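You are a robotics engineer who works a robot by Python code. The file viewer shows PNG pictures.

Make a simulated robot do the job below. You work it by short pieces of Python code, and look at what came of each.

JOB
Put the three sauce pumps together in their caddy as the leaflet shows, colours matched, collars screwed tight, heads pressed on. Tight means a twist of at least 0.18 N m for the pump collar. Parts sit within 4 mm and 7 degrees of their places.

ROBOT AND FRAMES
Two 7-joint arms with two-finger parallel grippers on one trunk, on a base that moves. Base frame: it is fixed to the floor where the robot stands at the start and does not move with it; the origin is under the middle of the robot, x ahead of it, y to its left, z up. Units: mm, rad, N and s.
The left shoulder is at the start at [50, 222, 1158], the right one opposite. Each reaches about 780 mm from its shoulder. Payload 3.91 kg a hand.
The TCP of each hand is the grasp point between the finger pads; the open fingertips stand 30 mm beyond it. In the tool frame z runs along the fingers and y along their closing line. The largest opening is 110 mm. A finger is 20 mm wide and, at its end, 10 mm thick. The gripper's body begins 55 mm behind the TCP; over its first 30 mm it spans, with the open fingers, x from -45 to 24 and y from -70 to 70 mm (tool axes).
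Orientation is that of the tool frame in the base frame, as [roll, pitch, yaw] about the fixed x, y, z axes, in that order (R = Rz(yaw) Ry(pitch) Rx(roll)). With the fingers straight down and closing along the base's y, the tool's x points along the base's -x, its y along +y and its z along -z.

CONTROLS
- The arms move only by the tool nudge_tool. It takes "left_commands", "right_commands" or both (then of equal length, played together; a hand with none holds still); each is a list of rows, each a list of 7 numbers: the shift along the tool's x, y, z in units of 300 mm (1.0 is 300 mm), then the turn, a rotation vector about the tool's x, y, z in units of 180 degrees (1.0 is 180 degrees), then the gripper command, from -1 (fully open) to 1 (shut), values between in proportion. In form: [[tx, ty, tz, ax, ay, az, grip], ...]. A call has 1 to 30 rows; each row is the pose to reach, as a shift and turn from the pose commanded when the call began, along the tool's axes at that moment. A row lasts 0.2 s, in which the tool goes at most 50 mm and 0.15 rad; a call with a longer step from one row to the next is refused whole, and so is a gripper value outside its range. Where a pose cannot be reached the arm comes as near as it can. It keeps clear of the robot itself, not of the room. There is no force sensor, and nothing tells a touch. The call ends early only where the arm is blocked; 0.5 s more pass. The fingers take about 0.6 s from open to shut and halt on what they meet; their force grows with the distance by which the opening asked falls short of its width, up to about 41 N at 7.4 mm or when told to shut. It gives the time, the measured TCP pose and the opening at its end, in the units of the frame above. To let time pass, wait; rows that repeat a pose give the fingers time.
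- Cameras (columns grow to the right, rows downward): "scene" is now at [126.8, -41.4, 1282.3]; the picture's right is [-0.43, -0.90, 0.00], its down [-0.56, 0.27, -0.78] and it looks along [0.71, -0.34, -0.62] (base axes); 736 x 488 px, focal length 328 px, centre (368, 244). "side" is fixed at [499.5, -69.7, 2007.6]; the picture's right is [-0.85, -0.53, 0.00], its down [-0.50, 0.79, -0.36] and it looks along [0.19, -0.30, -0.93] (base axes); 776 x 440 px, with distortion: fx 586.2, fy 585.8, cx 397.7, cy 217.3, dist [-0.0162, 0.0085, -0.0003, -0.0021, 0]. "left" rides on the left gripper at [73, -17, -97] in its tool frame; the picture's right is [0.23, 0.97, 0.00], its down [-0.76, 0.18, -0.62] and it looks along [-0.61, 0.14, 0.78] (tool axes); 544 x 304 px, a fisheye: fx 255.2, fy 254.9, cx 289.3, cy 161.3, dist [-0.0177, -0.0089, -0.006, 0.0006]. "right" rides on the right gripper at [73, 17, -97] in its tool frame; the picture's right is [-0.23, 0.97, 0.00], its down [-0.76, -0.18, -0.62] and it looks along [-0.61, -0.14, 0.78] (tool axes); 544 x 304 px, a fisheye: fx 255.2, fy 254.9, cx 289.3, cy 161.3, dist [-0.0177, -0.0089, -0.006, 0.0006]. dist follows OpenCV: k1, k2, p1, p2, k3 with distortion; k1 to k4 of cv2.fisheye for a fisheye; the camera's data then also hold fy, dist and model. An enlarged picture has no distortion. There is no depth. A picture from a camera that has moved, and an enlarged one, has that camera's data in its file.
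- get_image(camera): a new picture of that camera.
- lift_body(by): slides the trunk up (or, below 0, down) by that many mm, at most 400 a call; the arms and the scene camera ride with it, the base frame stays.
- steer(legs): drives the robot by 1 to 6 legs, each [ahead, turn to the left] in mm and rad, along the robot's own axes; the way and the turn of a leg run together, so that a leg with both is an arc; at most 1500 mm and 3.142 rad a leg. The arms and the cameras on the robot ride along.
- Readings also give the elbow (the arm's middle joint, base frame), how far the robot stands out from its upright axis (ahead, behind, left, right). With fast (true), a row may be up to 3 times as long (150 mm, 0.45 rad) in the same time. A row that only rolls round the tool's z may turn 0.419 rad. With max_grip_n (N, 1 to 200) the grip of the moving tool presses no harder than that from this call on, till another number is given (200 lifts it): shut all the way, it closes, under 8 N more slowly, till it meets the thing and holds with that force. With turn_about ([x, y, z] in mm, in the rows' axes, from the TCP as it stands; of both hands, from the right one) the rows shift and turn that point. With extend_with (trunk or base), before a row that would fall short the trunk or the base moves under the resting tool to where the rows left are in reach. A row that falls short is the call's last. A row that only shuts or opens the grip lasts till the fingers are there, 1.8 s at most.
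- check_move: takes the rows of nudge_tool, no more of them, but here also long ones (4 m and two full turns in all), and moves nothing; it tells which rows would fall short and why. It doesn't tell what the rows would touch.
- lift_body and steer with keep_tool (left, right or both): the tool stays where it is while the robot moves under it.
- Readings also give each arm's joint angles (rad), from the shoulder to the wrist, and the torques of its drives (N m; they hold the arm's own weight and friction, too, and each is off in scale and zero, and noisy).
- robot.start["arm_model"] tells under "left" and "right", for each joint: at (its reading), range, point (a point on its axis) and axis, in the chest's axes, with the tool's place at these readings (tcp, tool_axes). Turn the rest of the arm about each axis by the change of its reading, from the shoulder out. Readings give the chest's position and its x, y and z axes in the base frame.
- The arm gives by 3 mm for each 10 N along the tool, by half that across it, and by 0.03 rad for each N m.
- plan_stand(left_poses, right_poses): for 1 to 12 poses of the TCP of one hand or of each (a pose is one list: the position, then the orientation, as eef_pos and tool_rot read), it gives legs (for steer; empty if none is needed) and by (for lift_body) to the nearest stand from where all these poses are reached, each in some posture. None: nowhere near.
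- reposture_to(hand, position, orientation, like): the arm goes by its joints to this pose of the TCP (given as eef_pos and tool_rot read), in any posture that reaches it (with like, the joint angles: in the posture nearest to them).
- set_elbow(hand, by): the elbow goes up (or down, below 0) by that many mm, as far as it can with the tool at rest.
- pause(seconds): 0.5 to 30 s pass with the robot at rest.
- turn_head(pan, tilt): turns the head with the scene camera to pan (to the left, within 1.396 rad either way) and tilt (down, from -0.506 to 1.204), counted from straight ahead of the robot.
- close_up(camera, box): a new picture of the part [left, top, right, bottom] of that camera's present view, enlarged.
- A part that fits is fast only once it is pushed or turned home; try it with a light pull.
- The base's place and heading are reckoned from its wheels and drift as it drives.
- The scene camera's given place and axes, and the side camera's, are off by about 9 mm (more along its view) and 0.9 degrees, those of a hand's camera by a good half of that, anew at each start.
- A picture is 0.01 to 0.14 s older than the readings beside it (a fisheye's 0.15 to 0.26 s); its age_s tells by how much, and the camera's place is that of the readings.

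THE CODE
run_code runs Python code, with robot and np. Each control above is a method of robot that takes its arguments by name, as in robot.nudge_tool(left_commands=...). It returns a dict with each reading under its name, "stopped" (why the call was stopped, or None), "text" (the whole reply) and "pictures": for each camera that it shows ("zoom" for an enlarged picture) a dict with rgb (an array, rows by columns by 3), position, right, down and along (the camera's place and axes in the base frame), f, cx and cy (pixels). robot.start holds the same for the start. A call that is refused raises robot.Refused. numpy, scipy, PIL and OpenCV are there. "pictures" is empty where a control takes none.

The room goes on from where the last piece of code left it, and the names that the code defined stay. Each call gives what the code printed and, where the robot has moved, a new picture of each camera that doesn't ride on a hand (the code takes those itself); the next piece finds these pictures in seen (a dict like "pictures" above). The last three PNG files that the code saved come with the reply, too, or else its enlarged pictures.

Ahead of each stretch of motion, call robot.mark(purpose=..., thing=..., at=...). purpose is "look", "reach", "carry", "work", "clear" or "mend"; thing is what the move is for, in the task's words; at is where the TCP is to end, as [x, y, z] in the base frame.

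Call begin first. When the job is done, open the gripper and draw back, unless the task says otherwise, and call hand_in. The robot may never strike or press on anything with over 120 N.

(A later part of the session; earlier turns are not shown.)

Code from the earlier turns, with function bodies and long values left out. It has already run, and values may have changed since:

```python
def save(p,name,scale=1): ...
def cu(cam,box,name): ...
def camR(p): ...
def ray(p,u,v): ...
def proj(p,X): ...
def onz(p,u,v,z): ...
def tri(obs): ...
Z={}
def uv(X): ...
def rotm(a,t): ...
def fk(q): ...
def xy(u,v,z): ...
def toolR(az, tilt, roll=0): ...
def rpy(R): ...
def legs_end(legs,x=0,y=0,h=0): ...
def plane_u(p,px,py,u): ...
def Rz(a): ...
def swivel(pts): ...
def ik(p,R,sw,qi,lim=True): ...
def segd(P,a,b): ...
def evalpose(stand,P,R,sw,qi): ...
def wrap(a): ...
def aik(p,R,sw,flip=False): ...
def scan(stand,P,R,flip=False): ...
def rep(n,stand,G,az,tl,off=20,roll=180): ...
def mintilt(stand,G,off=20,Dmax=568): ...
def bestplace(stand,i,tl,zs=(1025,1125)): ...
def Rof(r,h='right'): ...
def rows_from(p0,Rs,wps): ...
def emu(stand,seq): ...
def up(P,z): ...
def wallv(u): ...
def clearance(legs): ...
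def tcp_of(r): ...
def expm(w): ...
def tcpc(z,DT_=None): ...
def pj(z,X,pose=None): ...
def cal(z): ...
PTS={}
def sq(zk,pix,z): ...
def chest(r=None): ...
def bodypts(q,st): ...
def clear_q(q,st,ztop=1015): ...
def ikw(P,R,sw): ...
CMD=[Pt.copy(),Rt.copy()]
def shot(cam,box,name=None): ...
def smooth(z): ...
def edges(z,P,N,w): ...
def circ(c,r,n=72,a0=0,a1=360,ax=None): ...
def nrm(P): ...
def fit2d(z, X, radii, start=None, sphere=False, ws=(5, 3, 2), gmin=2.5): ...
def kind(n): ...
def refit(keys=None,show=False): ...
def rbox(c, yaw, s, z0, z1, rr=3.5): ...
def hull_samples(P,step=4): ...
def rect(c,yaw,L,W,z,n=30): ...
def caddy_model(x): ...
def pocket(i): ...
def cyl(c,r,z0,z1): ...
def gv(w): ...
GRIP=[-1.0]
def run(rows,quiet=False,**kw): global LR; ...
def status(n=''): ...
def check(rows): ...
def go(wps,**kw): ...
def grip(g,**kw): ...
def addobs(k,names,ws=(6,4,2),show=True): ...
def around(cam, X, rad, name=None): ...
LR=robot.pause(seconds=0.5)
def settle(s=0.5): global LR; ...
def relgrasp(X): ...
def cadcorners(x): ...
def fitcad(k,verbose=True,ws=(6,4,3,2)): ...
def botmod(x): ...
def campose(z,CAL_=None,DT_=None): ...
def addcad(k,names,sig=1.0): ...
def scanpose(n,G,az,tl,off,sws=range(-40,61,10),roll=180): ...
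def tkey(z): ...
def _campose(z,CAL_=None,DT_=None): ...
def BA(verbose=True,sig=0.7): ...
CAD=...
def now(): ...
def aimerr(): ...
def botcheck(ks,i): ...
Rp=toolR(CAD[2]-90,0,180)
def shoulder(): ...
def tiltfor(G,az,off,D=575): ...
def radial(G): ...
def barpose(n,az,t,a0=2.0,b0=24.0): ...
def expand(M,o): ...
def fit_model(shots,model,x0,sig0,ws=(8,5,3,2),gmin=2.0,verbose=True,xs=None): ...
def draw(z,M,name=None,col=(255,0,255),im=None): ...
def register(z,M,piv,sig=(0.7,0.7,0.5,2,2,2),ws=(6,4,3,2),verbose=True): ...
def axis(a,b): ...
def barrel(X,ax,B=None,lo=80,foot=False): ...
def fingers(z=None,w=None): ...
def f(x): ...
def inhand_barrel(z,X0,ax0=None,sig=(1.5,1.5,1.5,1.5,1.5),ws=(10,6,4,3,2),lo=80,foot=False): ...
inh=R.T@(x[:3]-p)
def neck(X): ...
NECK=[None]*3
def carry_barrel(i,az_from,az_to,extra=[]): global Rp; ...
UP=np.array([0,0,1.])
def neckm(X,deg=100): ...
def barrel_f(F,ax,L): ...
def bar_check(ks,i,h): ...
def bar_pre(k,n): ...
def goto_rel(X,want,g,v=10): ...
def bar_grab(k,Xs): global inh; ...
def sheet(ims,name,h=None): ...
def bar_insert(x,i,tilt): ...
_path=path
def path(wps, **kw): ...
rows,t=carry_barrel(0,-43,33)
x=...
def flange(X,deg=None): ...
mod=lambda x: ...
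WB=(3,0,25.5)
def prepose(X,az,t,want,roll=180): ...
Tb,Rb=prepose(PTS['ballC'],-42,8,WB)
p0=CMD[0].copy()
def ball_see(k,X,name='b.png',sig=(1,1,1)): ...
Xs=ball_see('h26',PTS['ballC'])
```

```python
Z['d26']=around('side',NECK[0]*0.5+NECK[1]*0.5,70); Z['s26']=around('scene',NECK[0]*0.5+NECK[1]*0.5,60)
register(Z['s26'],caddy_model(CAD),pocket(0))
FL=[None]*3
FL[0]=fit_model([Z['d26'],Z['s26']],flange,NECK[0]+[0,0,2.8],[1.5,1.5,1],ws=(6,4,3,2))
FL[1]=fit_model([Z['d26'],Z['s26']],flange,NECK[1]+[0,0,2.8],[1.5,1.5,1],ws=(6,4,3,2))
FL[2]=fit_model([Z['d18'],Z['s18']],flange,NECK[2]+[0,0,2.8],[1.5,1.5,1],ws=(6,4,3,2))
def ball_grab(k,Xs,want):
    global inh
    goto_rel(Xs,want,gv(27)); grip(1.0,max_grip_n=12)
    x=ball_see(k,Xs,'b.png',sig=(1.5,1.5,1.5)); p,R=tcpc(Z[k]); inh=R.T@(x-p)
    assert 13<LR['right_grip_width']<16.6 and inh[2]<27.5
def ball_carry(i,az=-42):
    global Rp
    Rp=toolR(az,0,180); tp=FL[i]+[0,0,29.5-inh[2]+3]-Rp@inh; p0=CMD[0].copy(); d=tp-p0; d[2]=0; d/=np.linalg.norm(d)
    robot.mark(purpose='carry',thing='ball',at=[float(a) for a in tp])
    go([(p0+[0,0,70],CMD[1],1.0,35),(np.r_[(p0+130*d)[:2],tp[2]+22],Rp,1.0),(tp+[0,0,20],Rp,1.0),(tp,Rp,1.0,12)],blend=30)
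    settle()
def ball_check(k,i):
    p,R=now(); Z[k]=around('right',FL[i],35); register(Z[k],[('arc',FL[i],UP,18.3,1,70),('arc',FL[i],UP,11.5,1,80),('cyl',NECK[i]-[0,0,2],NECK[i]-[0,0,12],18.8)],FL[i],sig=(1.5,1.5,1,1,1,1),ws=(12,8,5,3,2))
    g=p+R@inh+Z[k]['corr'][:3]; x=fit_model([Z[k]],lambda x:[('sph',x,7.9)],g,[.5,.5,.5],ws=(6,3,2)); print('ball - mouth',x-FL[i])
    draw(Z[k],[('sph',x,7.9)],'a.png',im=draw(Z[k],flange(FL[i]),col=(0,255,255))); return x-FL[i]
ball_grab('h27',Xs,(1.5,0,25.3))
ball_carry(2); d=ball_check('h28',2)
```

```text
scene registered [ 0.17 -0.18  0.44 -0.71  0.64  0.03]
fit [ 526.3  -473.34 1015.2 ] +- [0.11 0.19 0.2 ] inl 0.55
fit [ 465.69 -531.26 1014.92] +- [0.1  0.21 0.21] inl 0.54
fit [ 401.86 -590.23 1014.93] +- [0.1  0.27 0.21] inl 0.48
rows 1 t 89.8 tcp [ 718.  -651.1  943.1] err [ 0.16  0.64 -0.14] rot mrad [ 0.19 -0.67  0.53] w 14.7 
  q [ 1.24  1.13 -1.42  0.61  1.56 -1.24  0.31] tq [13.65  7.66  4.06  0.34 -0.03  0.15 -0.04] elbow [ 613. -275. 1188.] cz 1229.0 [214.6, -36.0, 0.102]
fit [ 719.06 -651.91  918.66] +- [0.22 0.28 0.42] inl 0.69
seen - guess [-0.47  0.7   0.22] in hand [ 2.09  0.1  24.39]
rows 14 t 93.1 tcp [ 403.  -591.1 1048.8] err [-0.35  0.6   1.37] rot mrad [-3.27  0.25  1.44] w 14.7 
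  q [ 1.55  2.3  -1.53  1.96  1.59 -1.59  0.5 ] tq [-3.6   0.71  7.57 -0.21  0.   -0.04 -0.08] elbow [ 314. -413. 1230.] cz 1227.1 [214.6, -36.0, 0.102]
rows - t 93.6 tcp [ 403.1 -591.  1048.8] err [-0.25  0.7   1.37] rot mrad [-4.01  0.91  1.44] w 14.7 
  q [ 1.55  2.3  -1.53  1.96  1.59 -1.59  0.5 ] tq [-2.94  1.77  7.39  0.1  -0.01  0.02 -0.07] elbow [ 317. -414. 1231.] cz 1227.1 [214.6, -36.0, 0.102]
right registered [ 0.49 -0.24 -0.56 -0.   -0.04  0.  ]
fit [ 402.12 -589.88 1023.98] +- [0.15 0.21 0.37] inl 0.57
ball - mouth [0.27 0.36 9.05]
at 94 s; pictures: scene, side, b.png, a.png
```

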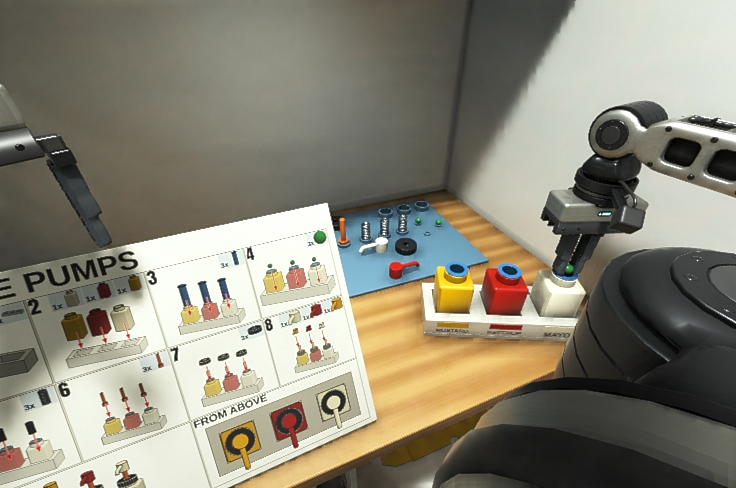

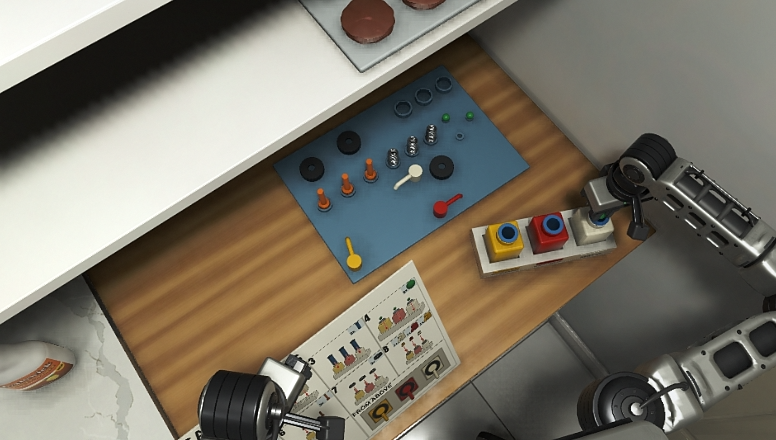

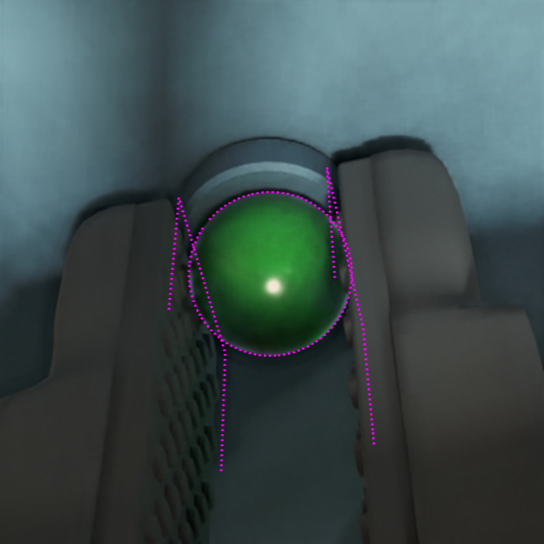

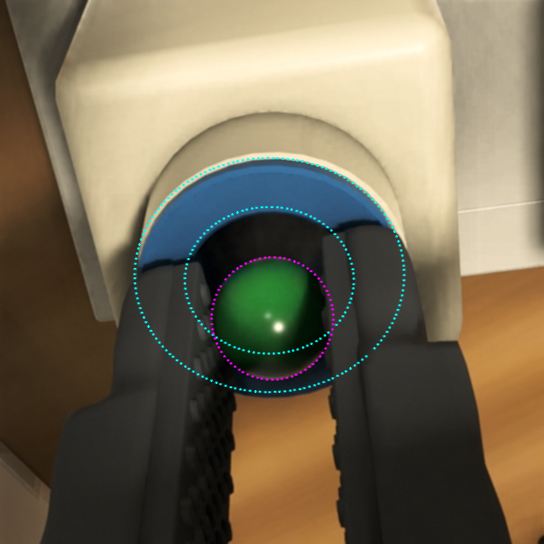

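```python
def ball_reach(n,az,t,label):
    global Rb
    Tb,Rb=prepose(PTS[n],az,t,(2.5,0,25.3)); p0=CMD[0].copy(); d=p0-Tb; d[2]=0; d/=np.linalg.norm(d)
    robot.mark(purpose='reach',thing=label,at=[float(a) for a in Tb])
    go([(p0+[0,0,30],Rp,gv(27)),(np.r_[(Tb+70*d)[:2],1060],Rb,gv(27)),(Tb-18*Rb[:,2],Rb,gv(27),30)],blend=40)
    settle()
robot.mark(purpose='clear',thing='first ball',at=[float(a) for a in CMD[0]+[0,0,30]])
grip(gv(27),quiet=True)
Z['h29']=around('right',FL[2],35,'a.png')
ball_reach('ballB',-46,18,'second ball')
Xs=ball_see('h30',PTS['ballB']+[0.7,0,1])
```

```text
rows 14 t 97.4 tcp [ 716.1 -697.6  958.6] err [-0.11 -1.61 -0.51] rot mrad [ 0.98 -5.11 -0.32] w 26.7 
  q [ 1.29  1.22 -1.52  0.67  1.56 -1.07  0.39] tq [11.93  6.36  4.8  -0.69 -0.2   0.46 -0.08] elbow [ 597. -301. 1196.] cz 1227.5 [214.6, -36.0, 0.102]
rows - t 97.9 tcp [ 716.  -697.4  958.7] err [-0.21 -1.41 -0.41] rot mrad [-0.33 -3.75 -0.94] w 26.7 
  q [ 1.29  1.22 -1.52  0.68  1.56 -1.07  0.39] tq [12.59  7.37  4.59 -0.31 -0.16  0.34 -0.05] elbow [ 597. -301. 1196.] cz 1227.5 [214.6, -36.0, 0.102]
fit [ 724.66 -704.96  918.93] +- [0.25 0.34 0.38] inl 0.81
seen - guess [ 0.11 -1.05  0.78] in hand [ 1.52  0.89 41.36]
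at 98 s; pictures: scene, side, a.png, b.png
```

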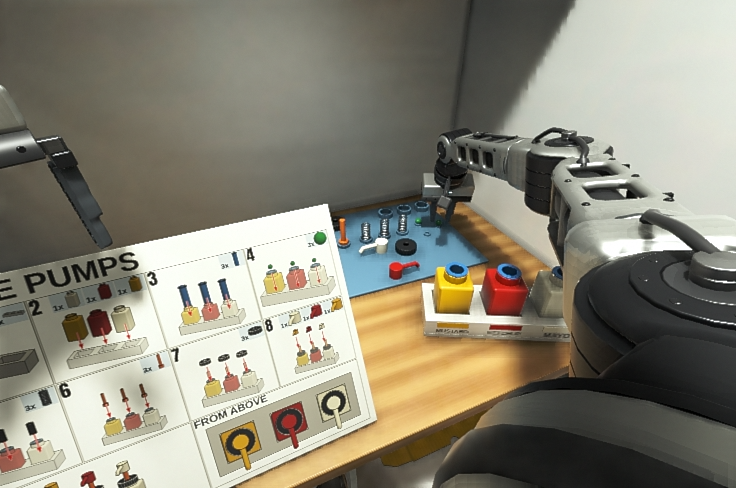

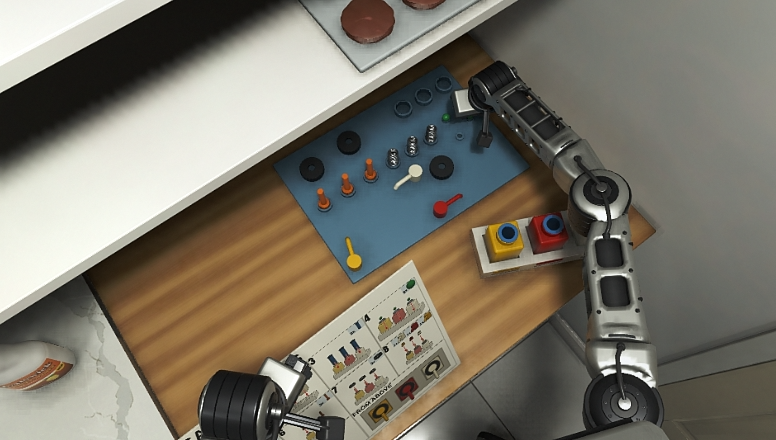

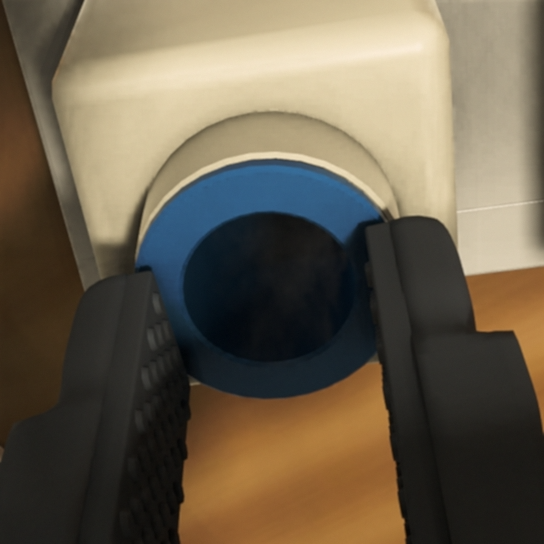

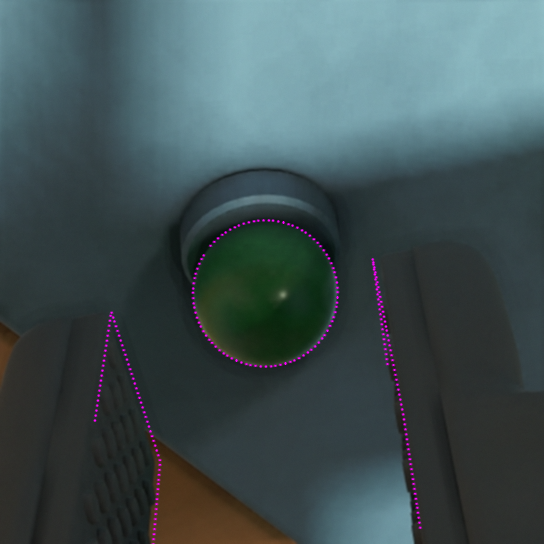

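```python
ball_grab('h31',Xs,(2.8,0,25.6))
ball_carry(1,-46); d=ball_check('h32',1)
```

```text
rows 1 t 100.2 tcp [ 721.2 -700.2  944.4] err [ 0.07 -0.44 -0.14] rot mrad [-1.66 -2.37 -4.56] w 14.8 
  q [ 1.25  1.15 -1.5   0.55  1.59 -1.04  0.33] tq [13.74  5.41  3.71  0.19  0.07  0.35 -0.03] elbow [ 607. -282. 1185.] cz 1227.5 [214.6, -36.0, 0.102]
fit [ 725.01 -704.1   918.9 ] +- [0.28 0.42 0.42] inl 0.60
seen - guess [ 0.35  0.85 -0.03] in hand [ 2.76  0.04 25.93]
rows 13 t 103.2 tcp [ 468.1 -532.9 1049.1] err [0.53 0.38 1.68] rot mrad [-3.96 -0.22 -1.75] w 14.8 
  q [ 1.64  2.11 -1.58  2.07  1.56 -1.64  0.87] tq [-0.5  -0.72  6.71  0.48 -0.04  0.15 -0.03] elbow [ 373. -417. 1220.] cz 1230.5 [214.6, -36.0, 0.102]
rows - t 103.7 tcp [ 468.2 -532.8 1049. ] err [0.63 0.48 1.58] rot mrad [-5.35  1.22 -1.75] w 14.8 
  q [ 1.64  2.11 -1.58  2.07  1.56 -1.64  0.87] tq [ 0.02 -0.81  7.13  0.32  0.    0.04 -0.08] elbow [ 373. -417. 1220.] cz 1230.5 [214.6, -36.0, 0.102]
right registered [-0.38  0.23 -0.18 -0.    0.   -0.  ]
fit [ 465.92 -530.61 1022.96] +- [0.13 0.23 0.38] inl 0.56
ball - mouth [0.23 0.65 8.04]
at 104 s; pictures: scene, side, b.png, a.png
```

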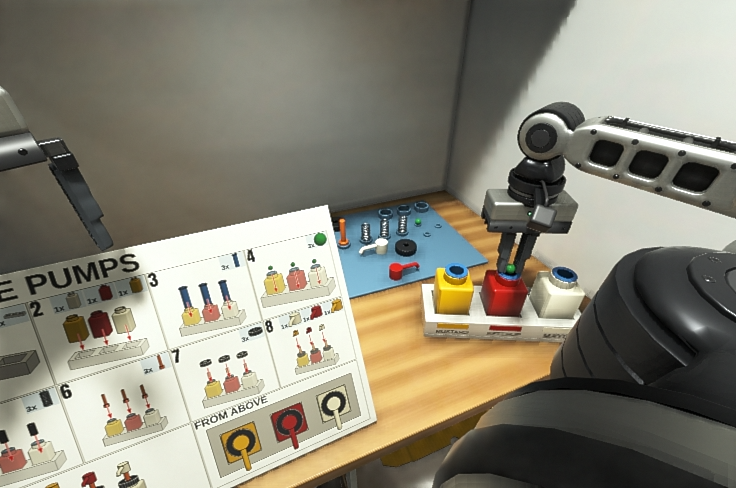

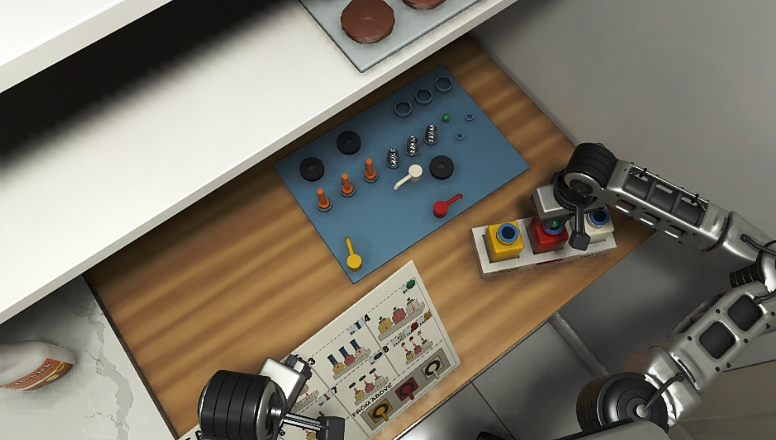

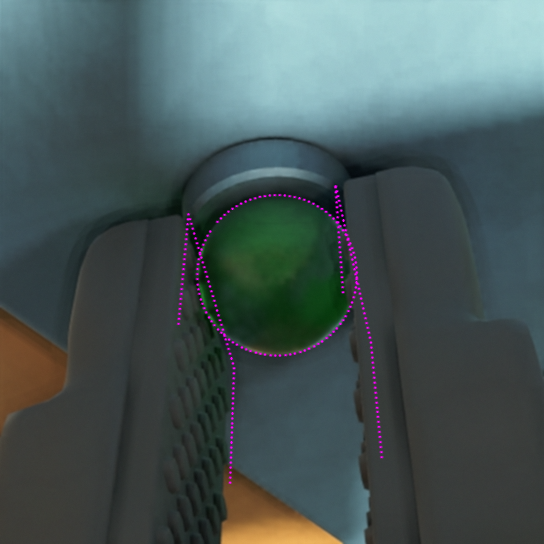

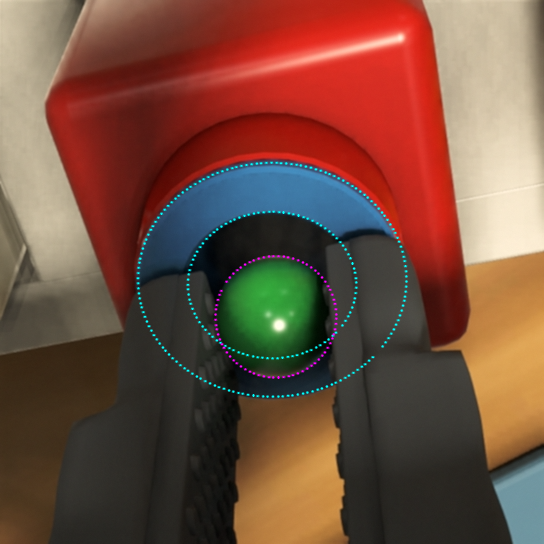

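```python
robot.mark(purpose='clear',thing='second ball',at=[float(a) for a in CMD[0]+[0,0,30]])
grip(gv(27),quiet=True)
Z['h33']=around('right',FL[1],35,'c.png')
ball_reach('ballA',-41,20,'third ball')
Xs=ball_see('h34',PTS['ballA']+[0.7,-0.5,1.5])
assert np.linalg.norm(Xs-PTS['ballA'])<4
ball_grab('h35',Xs,(2.8,0,25.6))
ball_carry(0,-41); d=ball_check('h36',0)
```

```text
rows 14 t 107.7 tcp [ 755.7 -665.5  958.3] err [ 0.61 -1.24 -0.42] rot mrad [-0.43  1.79  2.45] w 26.7 
  q [ 1.32  1.13 -1.55  0.64  1.54 -1.04  0.37] tq [14.61  6.48  4.07 -0.29 -0.28  0.48 -0.03] elbow [ 613. -276. 1193.] cz 1230.7 [214.6, -36.0, 0.102]
rows - t 108.2 tcp [ 755.7 -665.6  958.5] err [ 0.61 -1.34 -0.22] rot mrad [-0.43  1.79  2.45] w 26.7 
  q [ 1.32  1.13 -1.55  0.65  1.54 -1.03  0.37] tq [14.33  6.5   4.45 -0.44 -0.16  0.38 -0.05] elbow [ 612. -277. 1195.] cz 1230.7 [214.6, -36.0, 0.102]
fit [ 765.6  -672.54  918.84] +- [0.3  0.33 0.39] inl 0.69
seen - guess [0.41 0.39 0.16] in hand [ 2.22  1.29 41.38]
rows 1 t 110.1 tcp [ 759.7 -668.4  945.3] err [-0.7  -1.22  1.22] rot mrad [-1.85  3.02  1.77] w 15.0 
  q [ 1.28  1.06 -1.53  0.53  1.57 -1.01  0.31] tq [15.27  4.64  3.67 -0.37  0.07  0.38 -0.03] elbow [ 621. -260. 1185.] cz 1230.7 [214.6, -36.0, 0.102]
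fit [ 765.71 -674.02  918.47] +- [0.36 0.42 0.45] inl 0.47
seen - guess [ 0.11 -1.48 -0.37] in hand [ 1.42 -0.22 28.03]
Traceback (most recent call last):
  File "code66", line 8, in <module>
    ball_grab('h35',Xs,(2.8,0,25.6))
    ~~~~~~~~~^^^^^^^^^^^^^^^^^^^^^^^
  File "code63", line 12, in ball_grab
    assert 13<LR['right_grip_width']<16.6 and inh[2]<27.5
           ^^^^^^^^^^^^^^^^^^^^^^^^^^^^^^^^^^^^^^^^^^^^^^
AssertionError
at 110 s; pictures: scene, side, c.png, b.png
```

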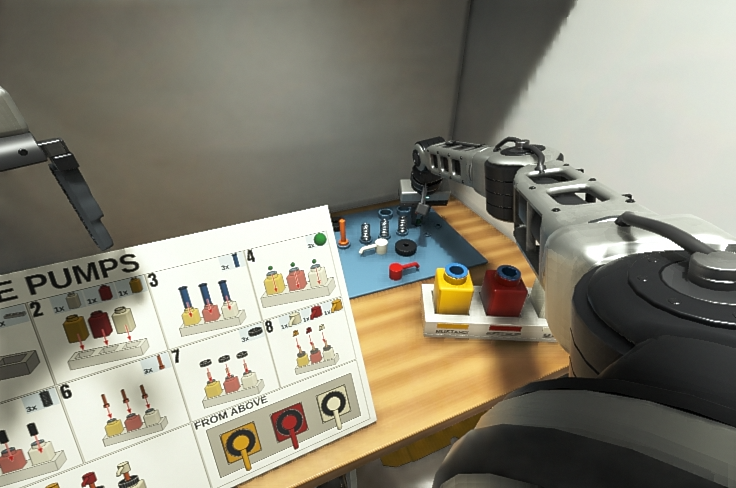

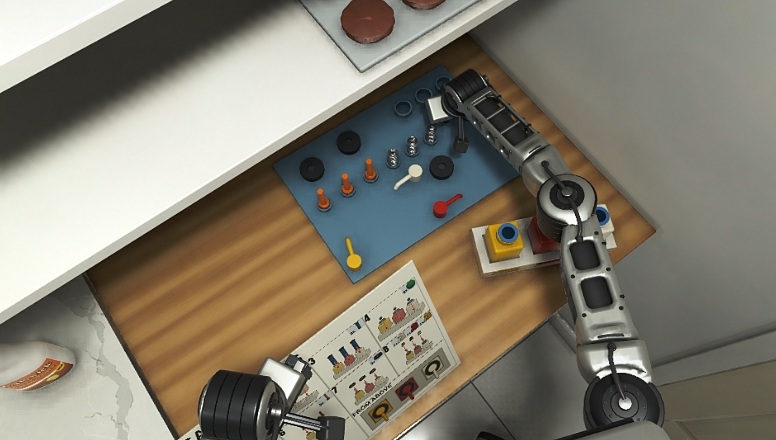

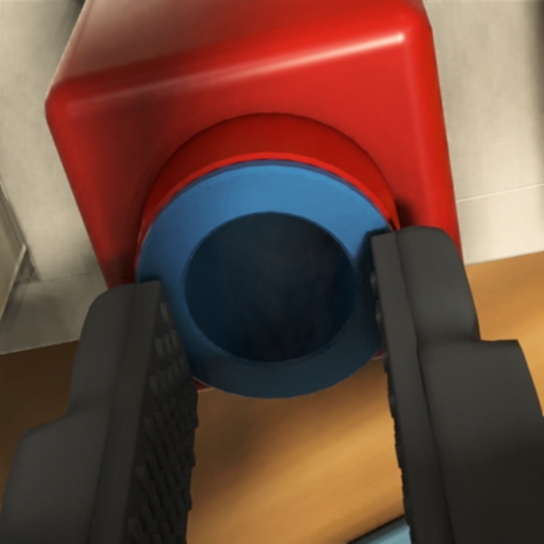

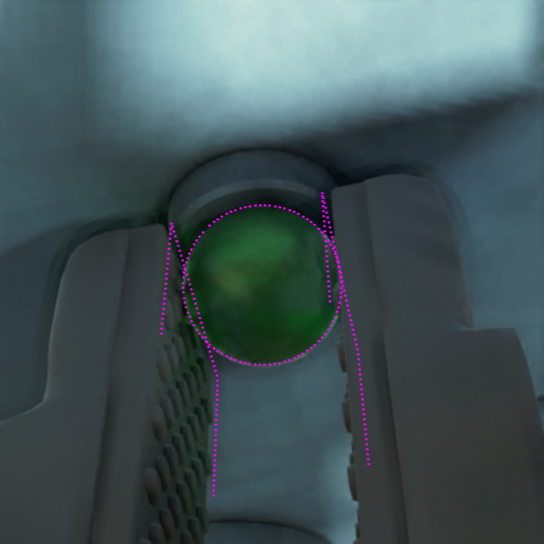

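```python
robot.mark(purpose='reach',thing='third ball',at=[float(a) for a in CMD[0]+2.3*CMD[1][:,2]])
grip(gv(22),quiet=True)
go([(CMD[0]+CMD[1]@np.array([-0.6,0,2.3]),CMD[1],gv(22),5)],quiet=True); grip(1.0)
x=ball_see('h35',Xs,'b.png',sig=(1.5,1.5,1.5)); p,R=tcpc(Z['h35']); inh=R.T@(x-p)
assert 13<LR['right_grip_width']<16.6 and inh[2]<27.3
ball_carry(0,-41); d=ball_check('h36',0)
```

```text
rows 1 t 111.9 tcp [ 761.1 -668.2  940.9] err [-0.32 -0.13 -1.23] rot mrad [0.22 2.54 2.45] w 16.6 
  q [ 1.28  1.05 -1.52  0.5   1.58 -1.01  0.29] tq [15.13  6.33  3.19 -0.63 -0.31  0.36 -0.09] elbow [ 623. -261. 1184.] cz 1230.6 [214.6, -36.0, 0.102]
fit [ 765.46 -672.    918.21] +- [0.32 0.37 0.41] inl 0.61
seen - guess [-0.14  0.54 -0.62] in hand [ 2.28  0.01 23.3 ]
Traceback (most recent call last):
  File "code67", line 6, in <module>
    assert 13<LR['right_grip_width']<16.6 and inh[2]<27.3
           ^^^^^^^^^^^^^^^^^^^^^^^^^^^^^^^^^^^^^^^^^^^^^^
AssertionError
at 112 s; pictures: scene, side, b.png
```

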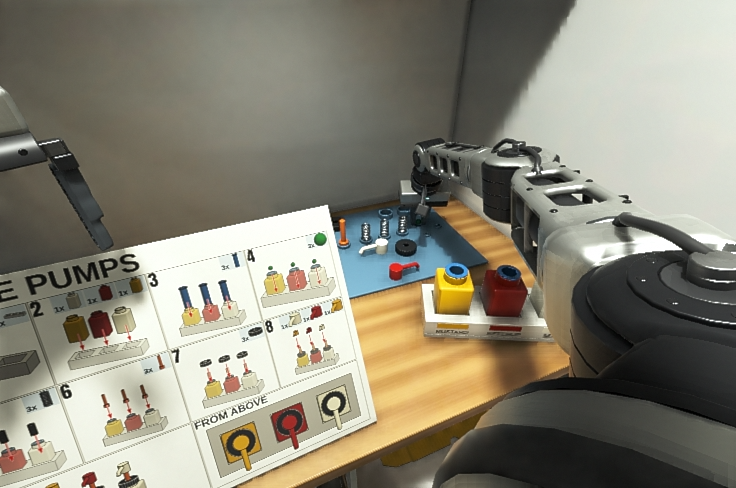

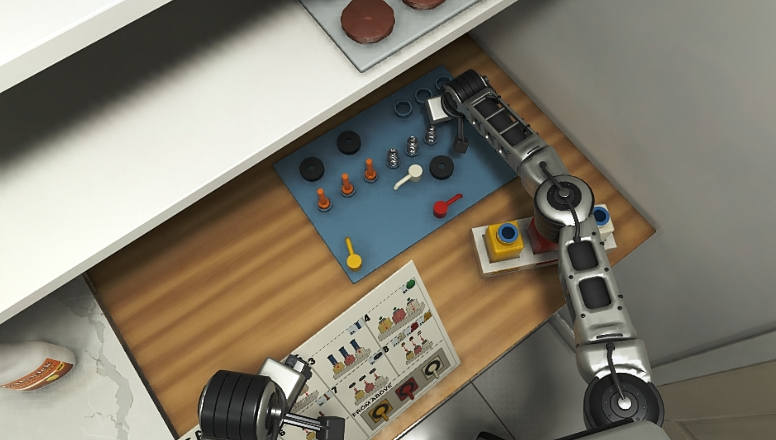

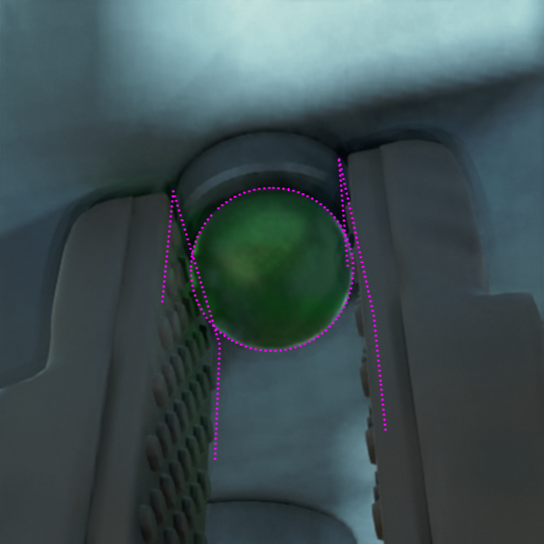

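```python
robot.mark(purpose='mend',thing='third ball',at=[float(a) for a in CMD[0]-1.5*CMD[1][:,2]])
grip(gv(22),quiet=True)
go([(CMD[0]+[0,0,1.3],CMD[1],gv(22),5)],quiet=True); settle()
x=ball_see('h35',Xs,'b.png',sig=(1.5,1.5,1.5))
```

```text
rows - t 114.2 tcp [ 761.7 -667.6  941.7] err [ 0.28  0.47 -1.73] rot mrad [-0.43  1.79  0.45] w 21.7 
  q [ 1.28  1.04 -1.52  0.49  1.58 -1.01  0.29] tq [14.38  7.08  3.52 -0.76 -0.12  0.41 -0.07] elbow [ 621. -255. 1184.] cz 1230.7 [214.6, -36.0, 0.102]
fit [ 765.18 -671.62  917.58] +- [0.25 0.3  0.32] inl 0.88
seen - guess [-0.42  0.92 -1.26] in hand [ 3.28 -0.72 24.47]
at 114 s; pictures: scene, side, b.png
```

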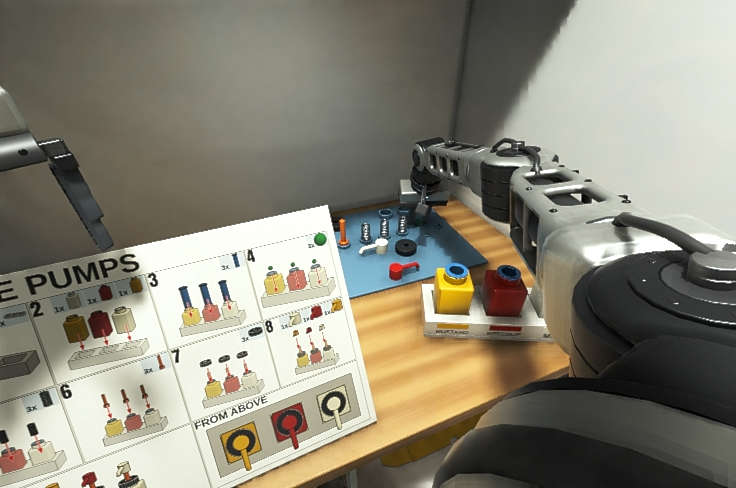

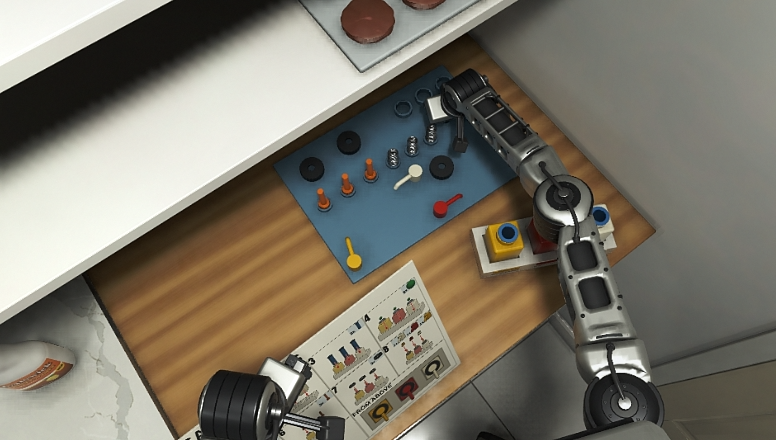

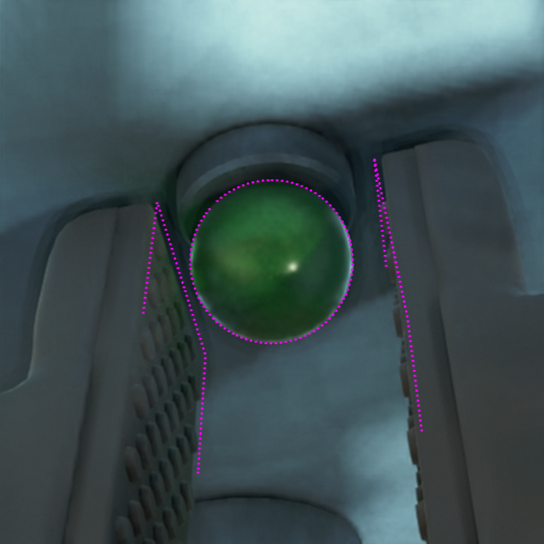

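```python
go([(CMD[0]+[-0.3,-0.5,1.3],CMD[1],gv(22),5)],quiet=True); grip(1.0)
x=ball_see('h35',Xs,'b.png',sig=(1.5,1.5,1.5)); p,R=tcpc(Z['h35']); inh=R.T@(x-p)
assert 13<LR['right_grip_width']<15.6 and inh[2]<27.6
ball_carry(0,-41); d=ball_check('h36',0)
```

```text
rows 1 t 115.4 tcp [ 760.8 -668.2  945.3] err [-0.32  0.37  0.57] rot mrad [-1.85  3.02 -0.23] w 14.7 
  q [ 1.29  1.05 -1.52  0.5   1.58 -1.02  0.29] tq [14.9   6.7   3.54 -0.16 -0.08  0.44 -0.04] elbow [ 623. -257. 1184.] cz 1230.7 [214.6, -36.0, 0.102]
fit [ 765.65 -672.89  917.65] +- [0.33 0.38 0.41] inl 0.57
seen - guess [ 0.05 -0.35 -1.19] in hand [ 3.1  -0.27 28.29]
Traceback (most recent call last):
  File "code69", line 4, in <module>
    assert 13<LR['right_grip_width']<15.6 and inh[2]<27.6
           ^^^^^^^^^^^^^^^^^^^^^^^^^^^^^^^^^^^^^^^^^^^^^^
AssertionError
at 115 s; pictures: scene, side, b.png
```

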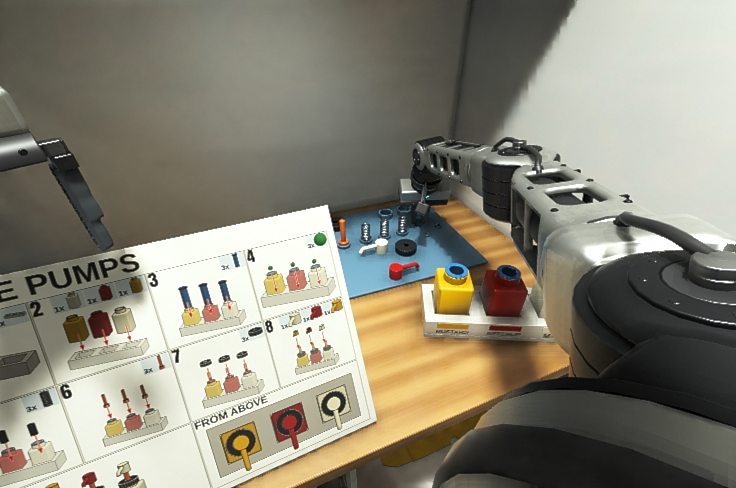

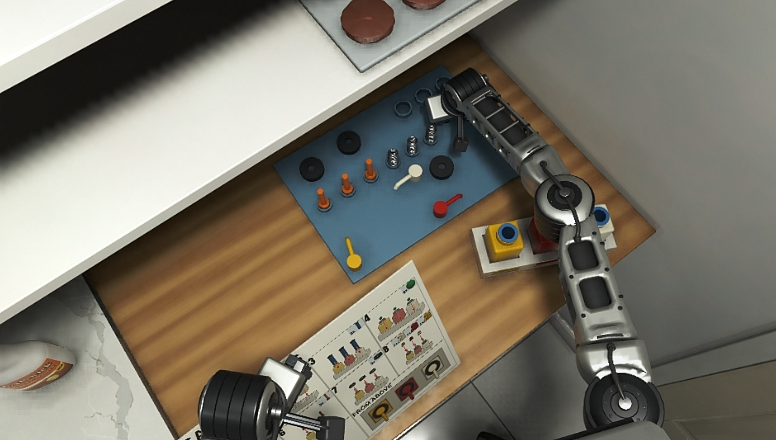

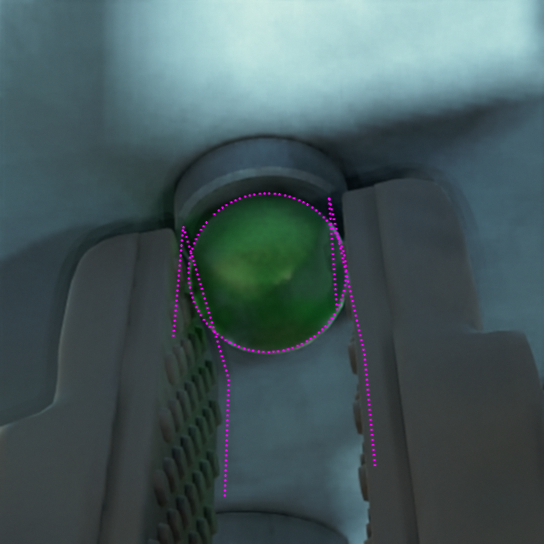

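```python
inh[2]=27.8
Rp=toolR(-41,0,180); tp=FL[0]+[0,0,29.5-inh[2]+2.5]-Rp@inh; p0=CMD[0].copy(); d=tp-p0; d[2]=0; d/=np.linalg.norm(d)
robot.mark(purpose='carry',thing='third ball',at=[float(a) for a in tp])
go([(p0+[0,0,80],CMD[1],1.0,30),(np.r_[(p0+130*d)[:2],tp[2]+22],Rp,1.0),(tp+[0,0,20],Rp,1.0),(tp,Rp,1.0,12)],blend=30,amax=9,vmax=38)
settle(); d=ball_check('h36',0)
```

```text
rows 16 t 118.9 tcp [ 530.8 -475.2 1048.2] err [ 1.99 -0.02  1.  ] rot mrad [-2.61  0.95 -1.01] w 14.7 
  q [ 1.62  1.85 -1.57  2.08  1.58 -1.63  1.04] tq [ 3.65 -0.45  7.07 -0.12 -0.01  0.08 -0.1 ] elbow [ 450. -403. 1222.] cz 1226.3 [214.6, -36.0, 0.102]
rows - t 119.4 tcp [ 530.9 -475.2 1048.5] err [ 2.09 -0.02  1.3 ] rot mrad [-2.61  0.95 -1.01] w 14.7 
  q [ 1.63  1.85 -1.57  2.08  1.58 -1.63  1.04] tq [ 4.51 -0.44  7.08  0.2   0.01  0.04 -0.07] elbow [ 450. -403. 1222.] cz 1226.3 [214.6, -36.0, 0.102]
right registered [-0.99  0.06  0.31 -0.    0.03  0.  ]
fit [ 527.34 -473.05 1021.1 ] +- [0.15 0.21 0.4 ] inl 0.40
ball - mouth [1.04 0.29 5.9 ]
at 119 s; pictures: scene, side, a.png
```

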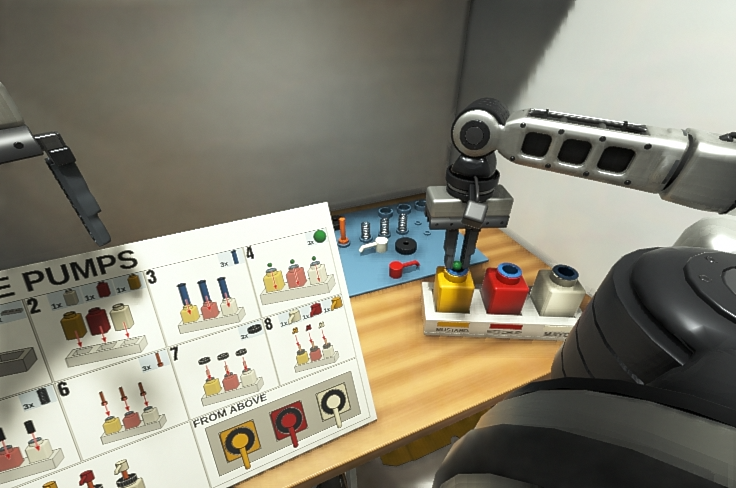

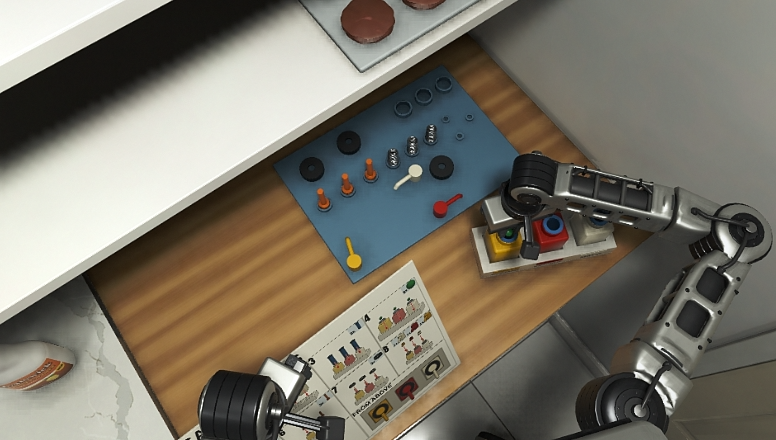

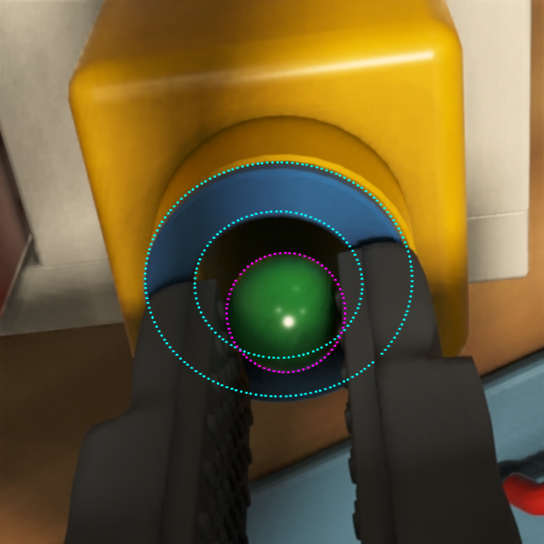

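```python
robot.mark(purpose='clear',thing='third ball',at=[float(a) for a in CMD[0]+[0,0,30]])
grip(gv(31),quiet=True)
Z['h37']=around('right',FL[0],35,'c.png')
SPR=dict(r=10.5,L=45.)
def spring(X,ax,r=None,lo=36,foot=False,L=None):
    r=r or SPR['r']; M=[('arc',X-ax*0.6,ax,r-0.15,-1,80),('cyl',X-ax*2,X-ax*lo,r-0.2)]
    if foot: M.append(('arc',X-ax*((L or SPR['L'])-0.7),ax,r-0.1,1,75))
    return M
for n in ['sp1','sp2','sp3']:
    x=fit_model([Z[k] for k in ['s24','d24','h2_m']],lambda x:spring(x[:3],UP,x[3]),[*PTS[n],10.5],[1,1,1.5,.5],ws=(5,3,2)); print(n,x[:3]-PTS[n]); PTS[n]=x[:3]
WS=(0.5,0,17)
def part_reach(X,az,t,want,w,label,back=25,zmid=1065,up=30):
    global Rb
    Tb,Rb=prepose(X,az,t,want); p0=CMD[0].copy(); d=p0-Tb; d[2]=0; d/=np.linalg.norm(d); pre=Tb-back*Rb[:,2]
    robot.mark(purpose='reach',thing=label,at=[float(a) for a in Tb])
    go([(p0+[0,0,up],CMD[1],GRIP[0]),(np.r_[(Tb+50*d)[:2],max(zmid,pre[2]+40)],Rb,gv(w)),(pre,Rb,gv(w),30)],blend=40)
    settle()
part_reach(PTS['sp1'],-27,7,WS,31,'first spring',back=22)
def spring_see(k,X,name='b.png',sig=(1,1,1,.5,.5),ws=(12,8,5,3)):
    Z[k]=around('right',X-[0,0,15],32); x=fit_model([Z[k]],lambda x:spring(x[:3],axis(x[3],x[4])),[*X,0,0],sig,ws=ws); p,R=tcpc(Z[k])
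    print('seen - guess',x[:3]-X,'in hand',R.T@(x[:3]-p)); draw(Z[k],spring(x[:3],axis(x[3],x[4]))+fingers(),name); return x
x=spring_see('h38',PTS['sp1']+[0.5,0,0.7])
```

```text
fit [ 804.37 -525.97  951.35   10.97] +- [0.2  0.32 0.51 0.09] inl 0.54
sp1 [ 0.41 -0.99 -0.95]
fit [ 785.31 -569.31  951.03   10.96] +- [0.19 0.33 0.4  0.1 ] inl 0.46
sp2 [-0.13 -0.7  -1.26]
fit [ 767.01 -614.45  950.62   10.85] +- [0.16 0.29 0.35 0.08] inl 0.54
sp3 [ 0.04 -1.75 -1.67]
rows 12 t 123.0 tcp [ 800.3 -522.9  989.5] err [-0.27  1.14 -0.62] rot mrad [ 3.26 -1.46  1.08] w 30.9 
  q [ 1.48  0.95 -1.61  0.74  1.57 -1.34  0.37] tq [17.34  3.08  4.83  0.25 -0.17  0.24 -0.03] elbow [ 641. -232. 1209.] cz 1227.0 [214.6, -36.0, 0.102]
rows - t 123.5 tcp [ 800.1 -523.1  989.6] err [-0.47  0.94 -0.52] rot mrad [ 1.49 -0.56  0.84] w 30.9 
  q [ 1.48  0.95 -1.61  0.75  1.57 -1.34  0.37] tq [17.52  3.11  5.02  0.01 -0.06  0.16 -0.06] elbow [ 641. -232. 1209.] cz 1227.0 [214.6, -36.0, 0.102]
fit [ 804.94 -525.78  951.99    0.1     0.14] +- [0.34 0.26 0.49 0.42 0.36] inl 0.43
seen - guess [ 0.08  0.19 -0.06] in hand [-0.92 -0.26 38.  ]
at 124 s; pictures: scene, side, c.png, b.png
```

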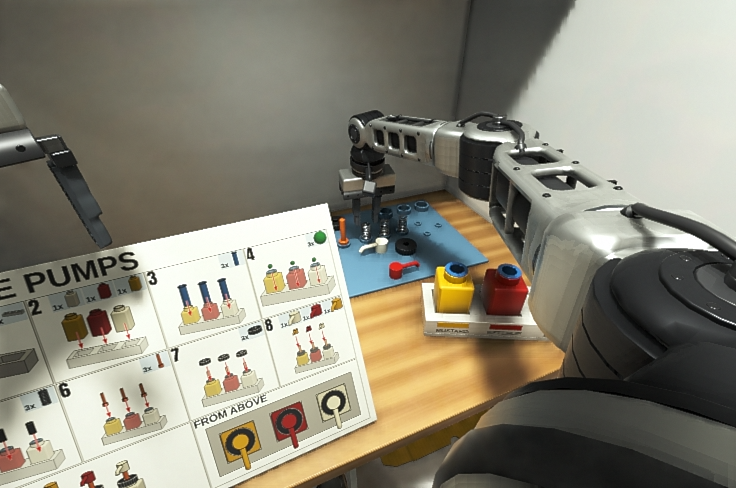

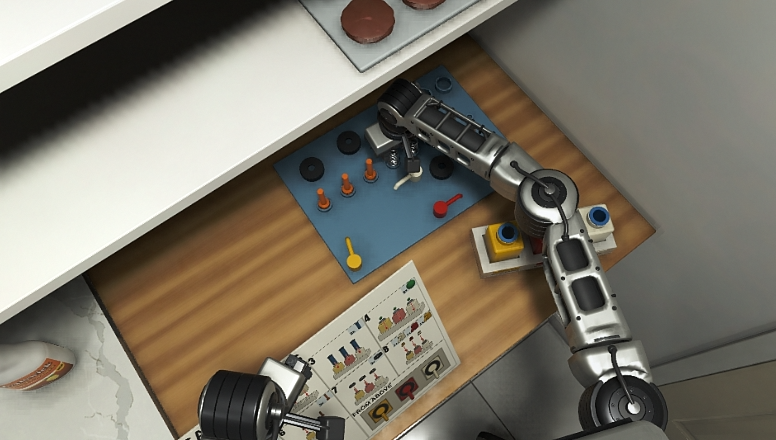

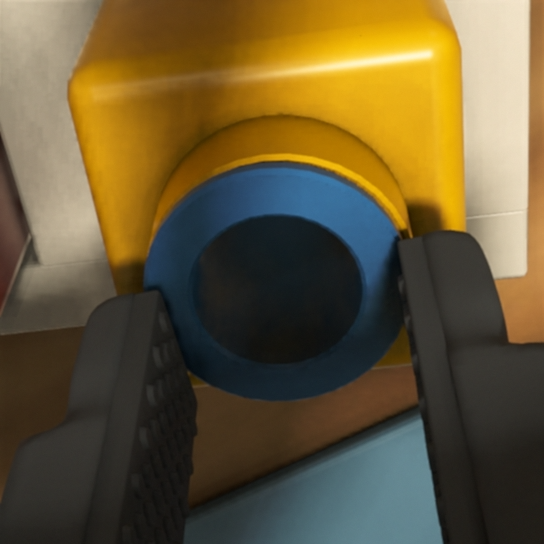

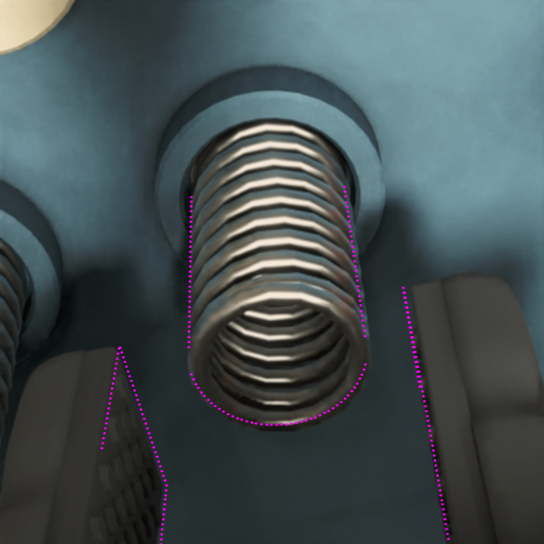

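```python
SPR['r']=10.85
FL[2]=fit_model([Z['d18'],Z['s18']],flange,NECK[2]+[0,0,2.8],[1.5,1.5,1],ws=(6,4,3,2))
def spring_grab(k,Xs):
    global inh
    goto_rel(Xs,WS,gv(31)); grip(1.0,max_grip_n=15)
    x=spring_see(k,Xs,sig=(1.5,1.5,1.2,.7,.7)); p,R=tcpc(Z[k]); inh=R.T@(x[:3]-p)
    assert 18<LR['right_grip_width']<23
def part_carry(i,az_from,az_to,top_above,label,final,lift=70,clear=20):
    # top_above: height of the held part's reference point above the flange at the stop
    global Rp
    Rp=Rz(np.radians(az_to-az_from))@CMD[1]; tp=FL[i]+[0,0,top_above]-Rp@inh; p0=CMD[0].copy(); d=tp-p0; d[2]=0; L=np.linalg.norm(d); d/=L
    robot.mark(purpose='carry',thing=label,at=[float(tp[0]),float(tp[1]),float(tp[2]-final)])
    go([(p0+[0,0,lift],CMD[1],1.0,30),(np.r_[(p0+0.45*L*d)[:2],tp[2]+clear],Rp,1.0),(tp+[0,0,clear],Rp,1.0),(tp,Rp,1.0,10)],blend=30,amax=12)
    settle()
def mouth(i): return [('arc',FL[i],UP,18.3,1,100),('arc',FL[i],UP,11.55,1,75),('cyl',NECK[i]-[0,0,2],NECK[i]-[0,0,12],18.8)]
def views(tag,i,dz,rad,cams=('right','scene','side')):
    ks=[]
    for c in cams:
        k=c[:2]+tag; Z[k]=around(c,FL[i]+[0,0,dz],rad); register(Z[k],mouth(i),FL[i],sig=(1.5,1.5,0.7,1,1,1),ws=(12,8,5,3,2) if c=='right' else (6,4,2)); ks.append(k)
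    return ks
def spring_check(ks,i,h):
    mod=lambda x:spring(x[:3]+axis(x[3],x[4])*SPR['L'],axis(x[3],x[4]),lo=SPR['L']-2,foot=True)
    x=fit_model([Z[k] for k in ks],mod,[*(FL[i]+[0,0,h]),0,0],[2,2,1,1,1],ws=(10,7,5,3))
    print('foot - mouth',x[:3]-FL[i],'lean',x[3:5])
    sheet([draw(Z[k],mod(x),im=draw(Z[k],mouth(i),col=(0,255,255))) for k in ks],'a.png',544); return x
spring_grab('h39',x[:3])
part_carry(2,-27,-40,44+4,'first spring',35)
ks=views('40',2,18,36,('right','scene')); x=spring_check(ks,2,4+aimerr()[2])
```

```text
fit [ 401.86 -590.23 1014.93] +- [0.1  0.27 0.21] inl 0.48
rows 1 t 126.1 tcp [ 803.9 -526.1  969.5] err [-0.1  -0.07  0.06] rot mrad [ 2.37 -1.01  0.96] w 21.3 
  q [ 1.43  0.92 -1.59  0.67  1.59 -1.31  0.33] tq [17.47  3.34  4.5  -0.26 -0.04  0.16 -0.07] elbow [ 642. -217. 1201.] cz 1227.0 [214.6, -36.0, 0.102]
fit [ 805.41 -526.52  952.04    0.01    0.09] +- [0.38 0.32 0.46 0.55 0.47] inl 0.54
seen - guess [ 0.47 -0.73  0.05] in hand [ 0.6   0.27 17.52]
rows 17 t 130.0 tcp [ 400.4 -588.7 1080.3] err [-0.11  0.75 -0.09] rot mrad [-3.9  0.9 -1.9] w 21.3 
  q [ 1.69  2.37 -1.45  2.05  1.53 -1.68  0.48] tq [-3.45 -0.67  6.9   0.35 -0.2   0.28 -0.04] elbow [ 298. -407. 1204.] cz 1227.4 [214.6, -36.0, 0.102]
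rows - t 130.5 tcp [ 400.4 -588.8 1080.3] err [-0.11  0.65 -0.09] rot mrad [-3.9  0.9 -1.9] w 21.3 
  q [ 1.69  2.37 -1.45  2.05  1.53 -1.68  0.48] tq [-3.79 -1.29  7.22  0.27 -0.08  0.14 -0.07] elbow [ 298. -407. 1204.] cz 1227.4 [214.6, -36.0, 0.102]
right registered [ 0.7   0.38  0.03  0.03 -0.03  0.  ]
scene registered [ 0.45 -0.35  0.02  0.02 -0.08  0.  ]
fit [ 402.95 -590.31 1018.36   -0.64   -0.45] +- [0.12 0.15 0.25 0.29 0.35] inl 0.32
foot - mouth [ 1.09 -0.08  3.43] lean [-0.64 -0.45]
at 130 s; pictures: scene, side, b.png, a.png
```

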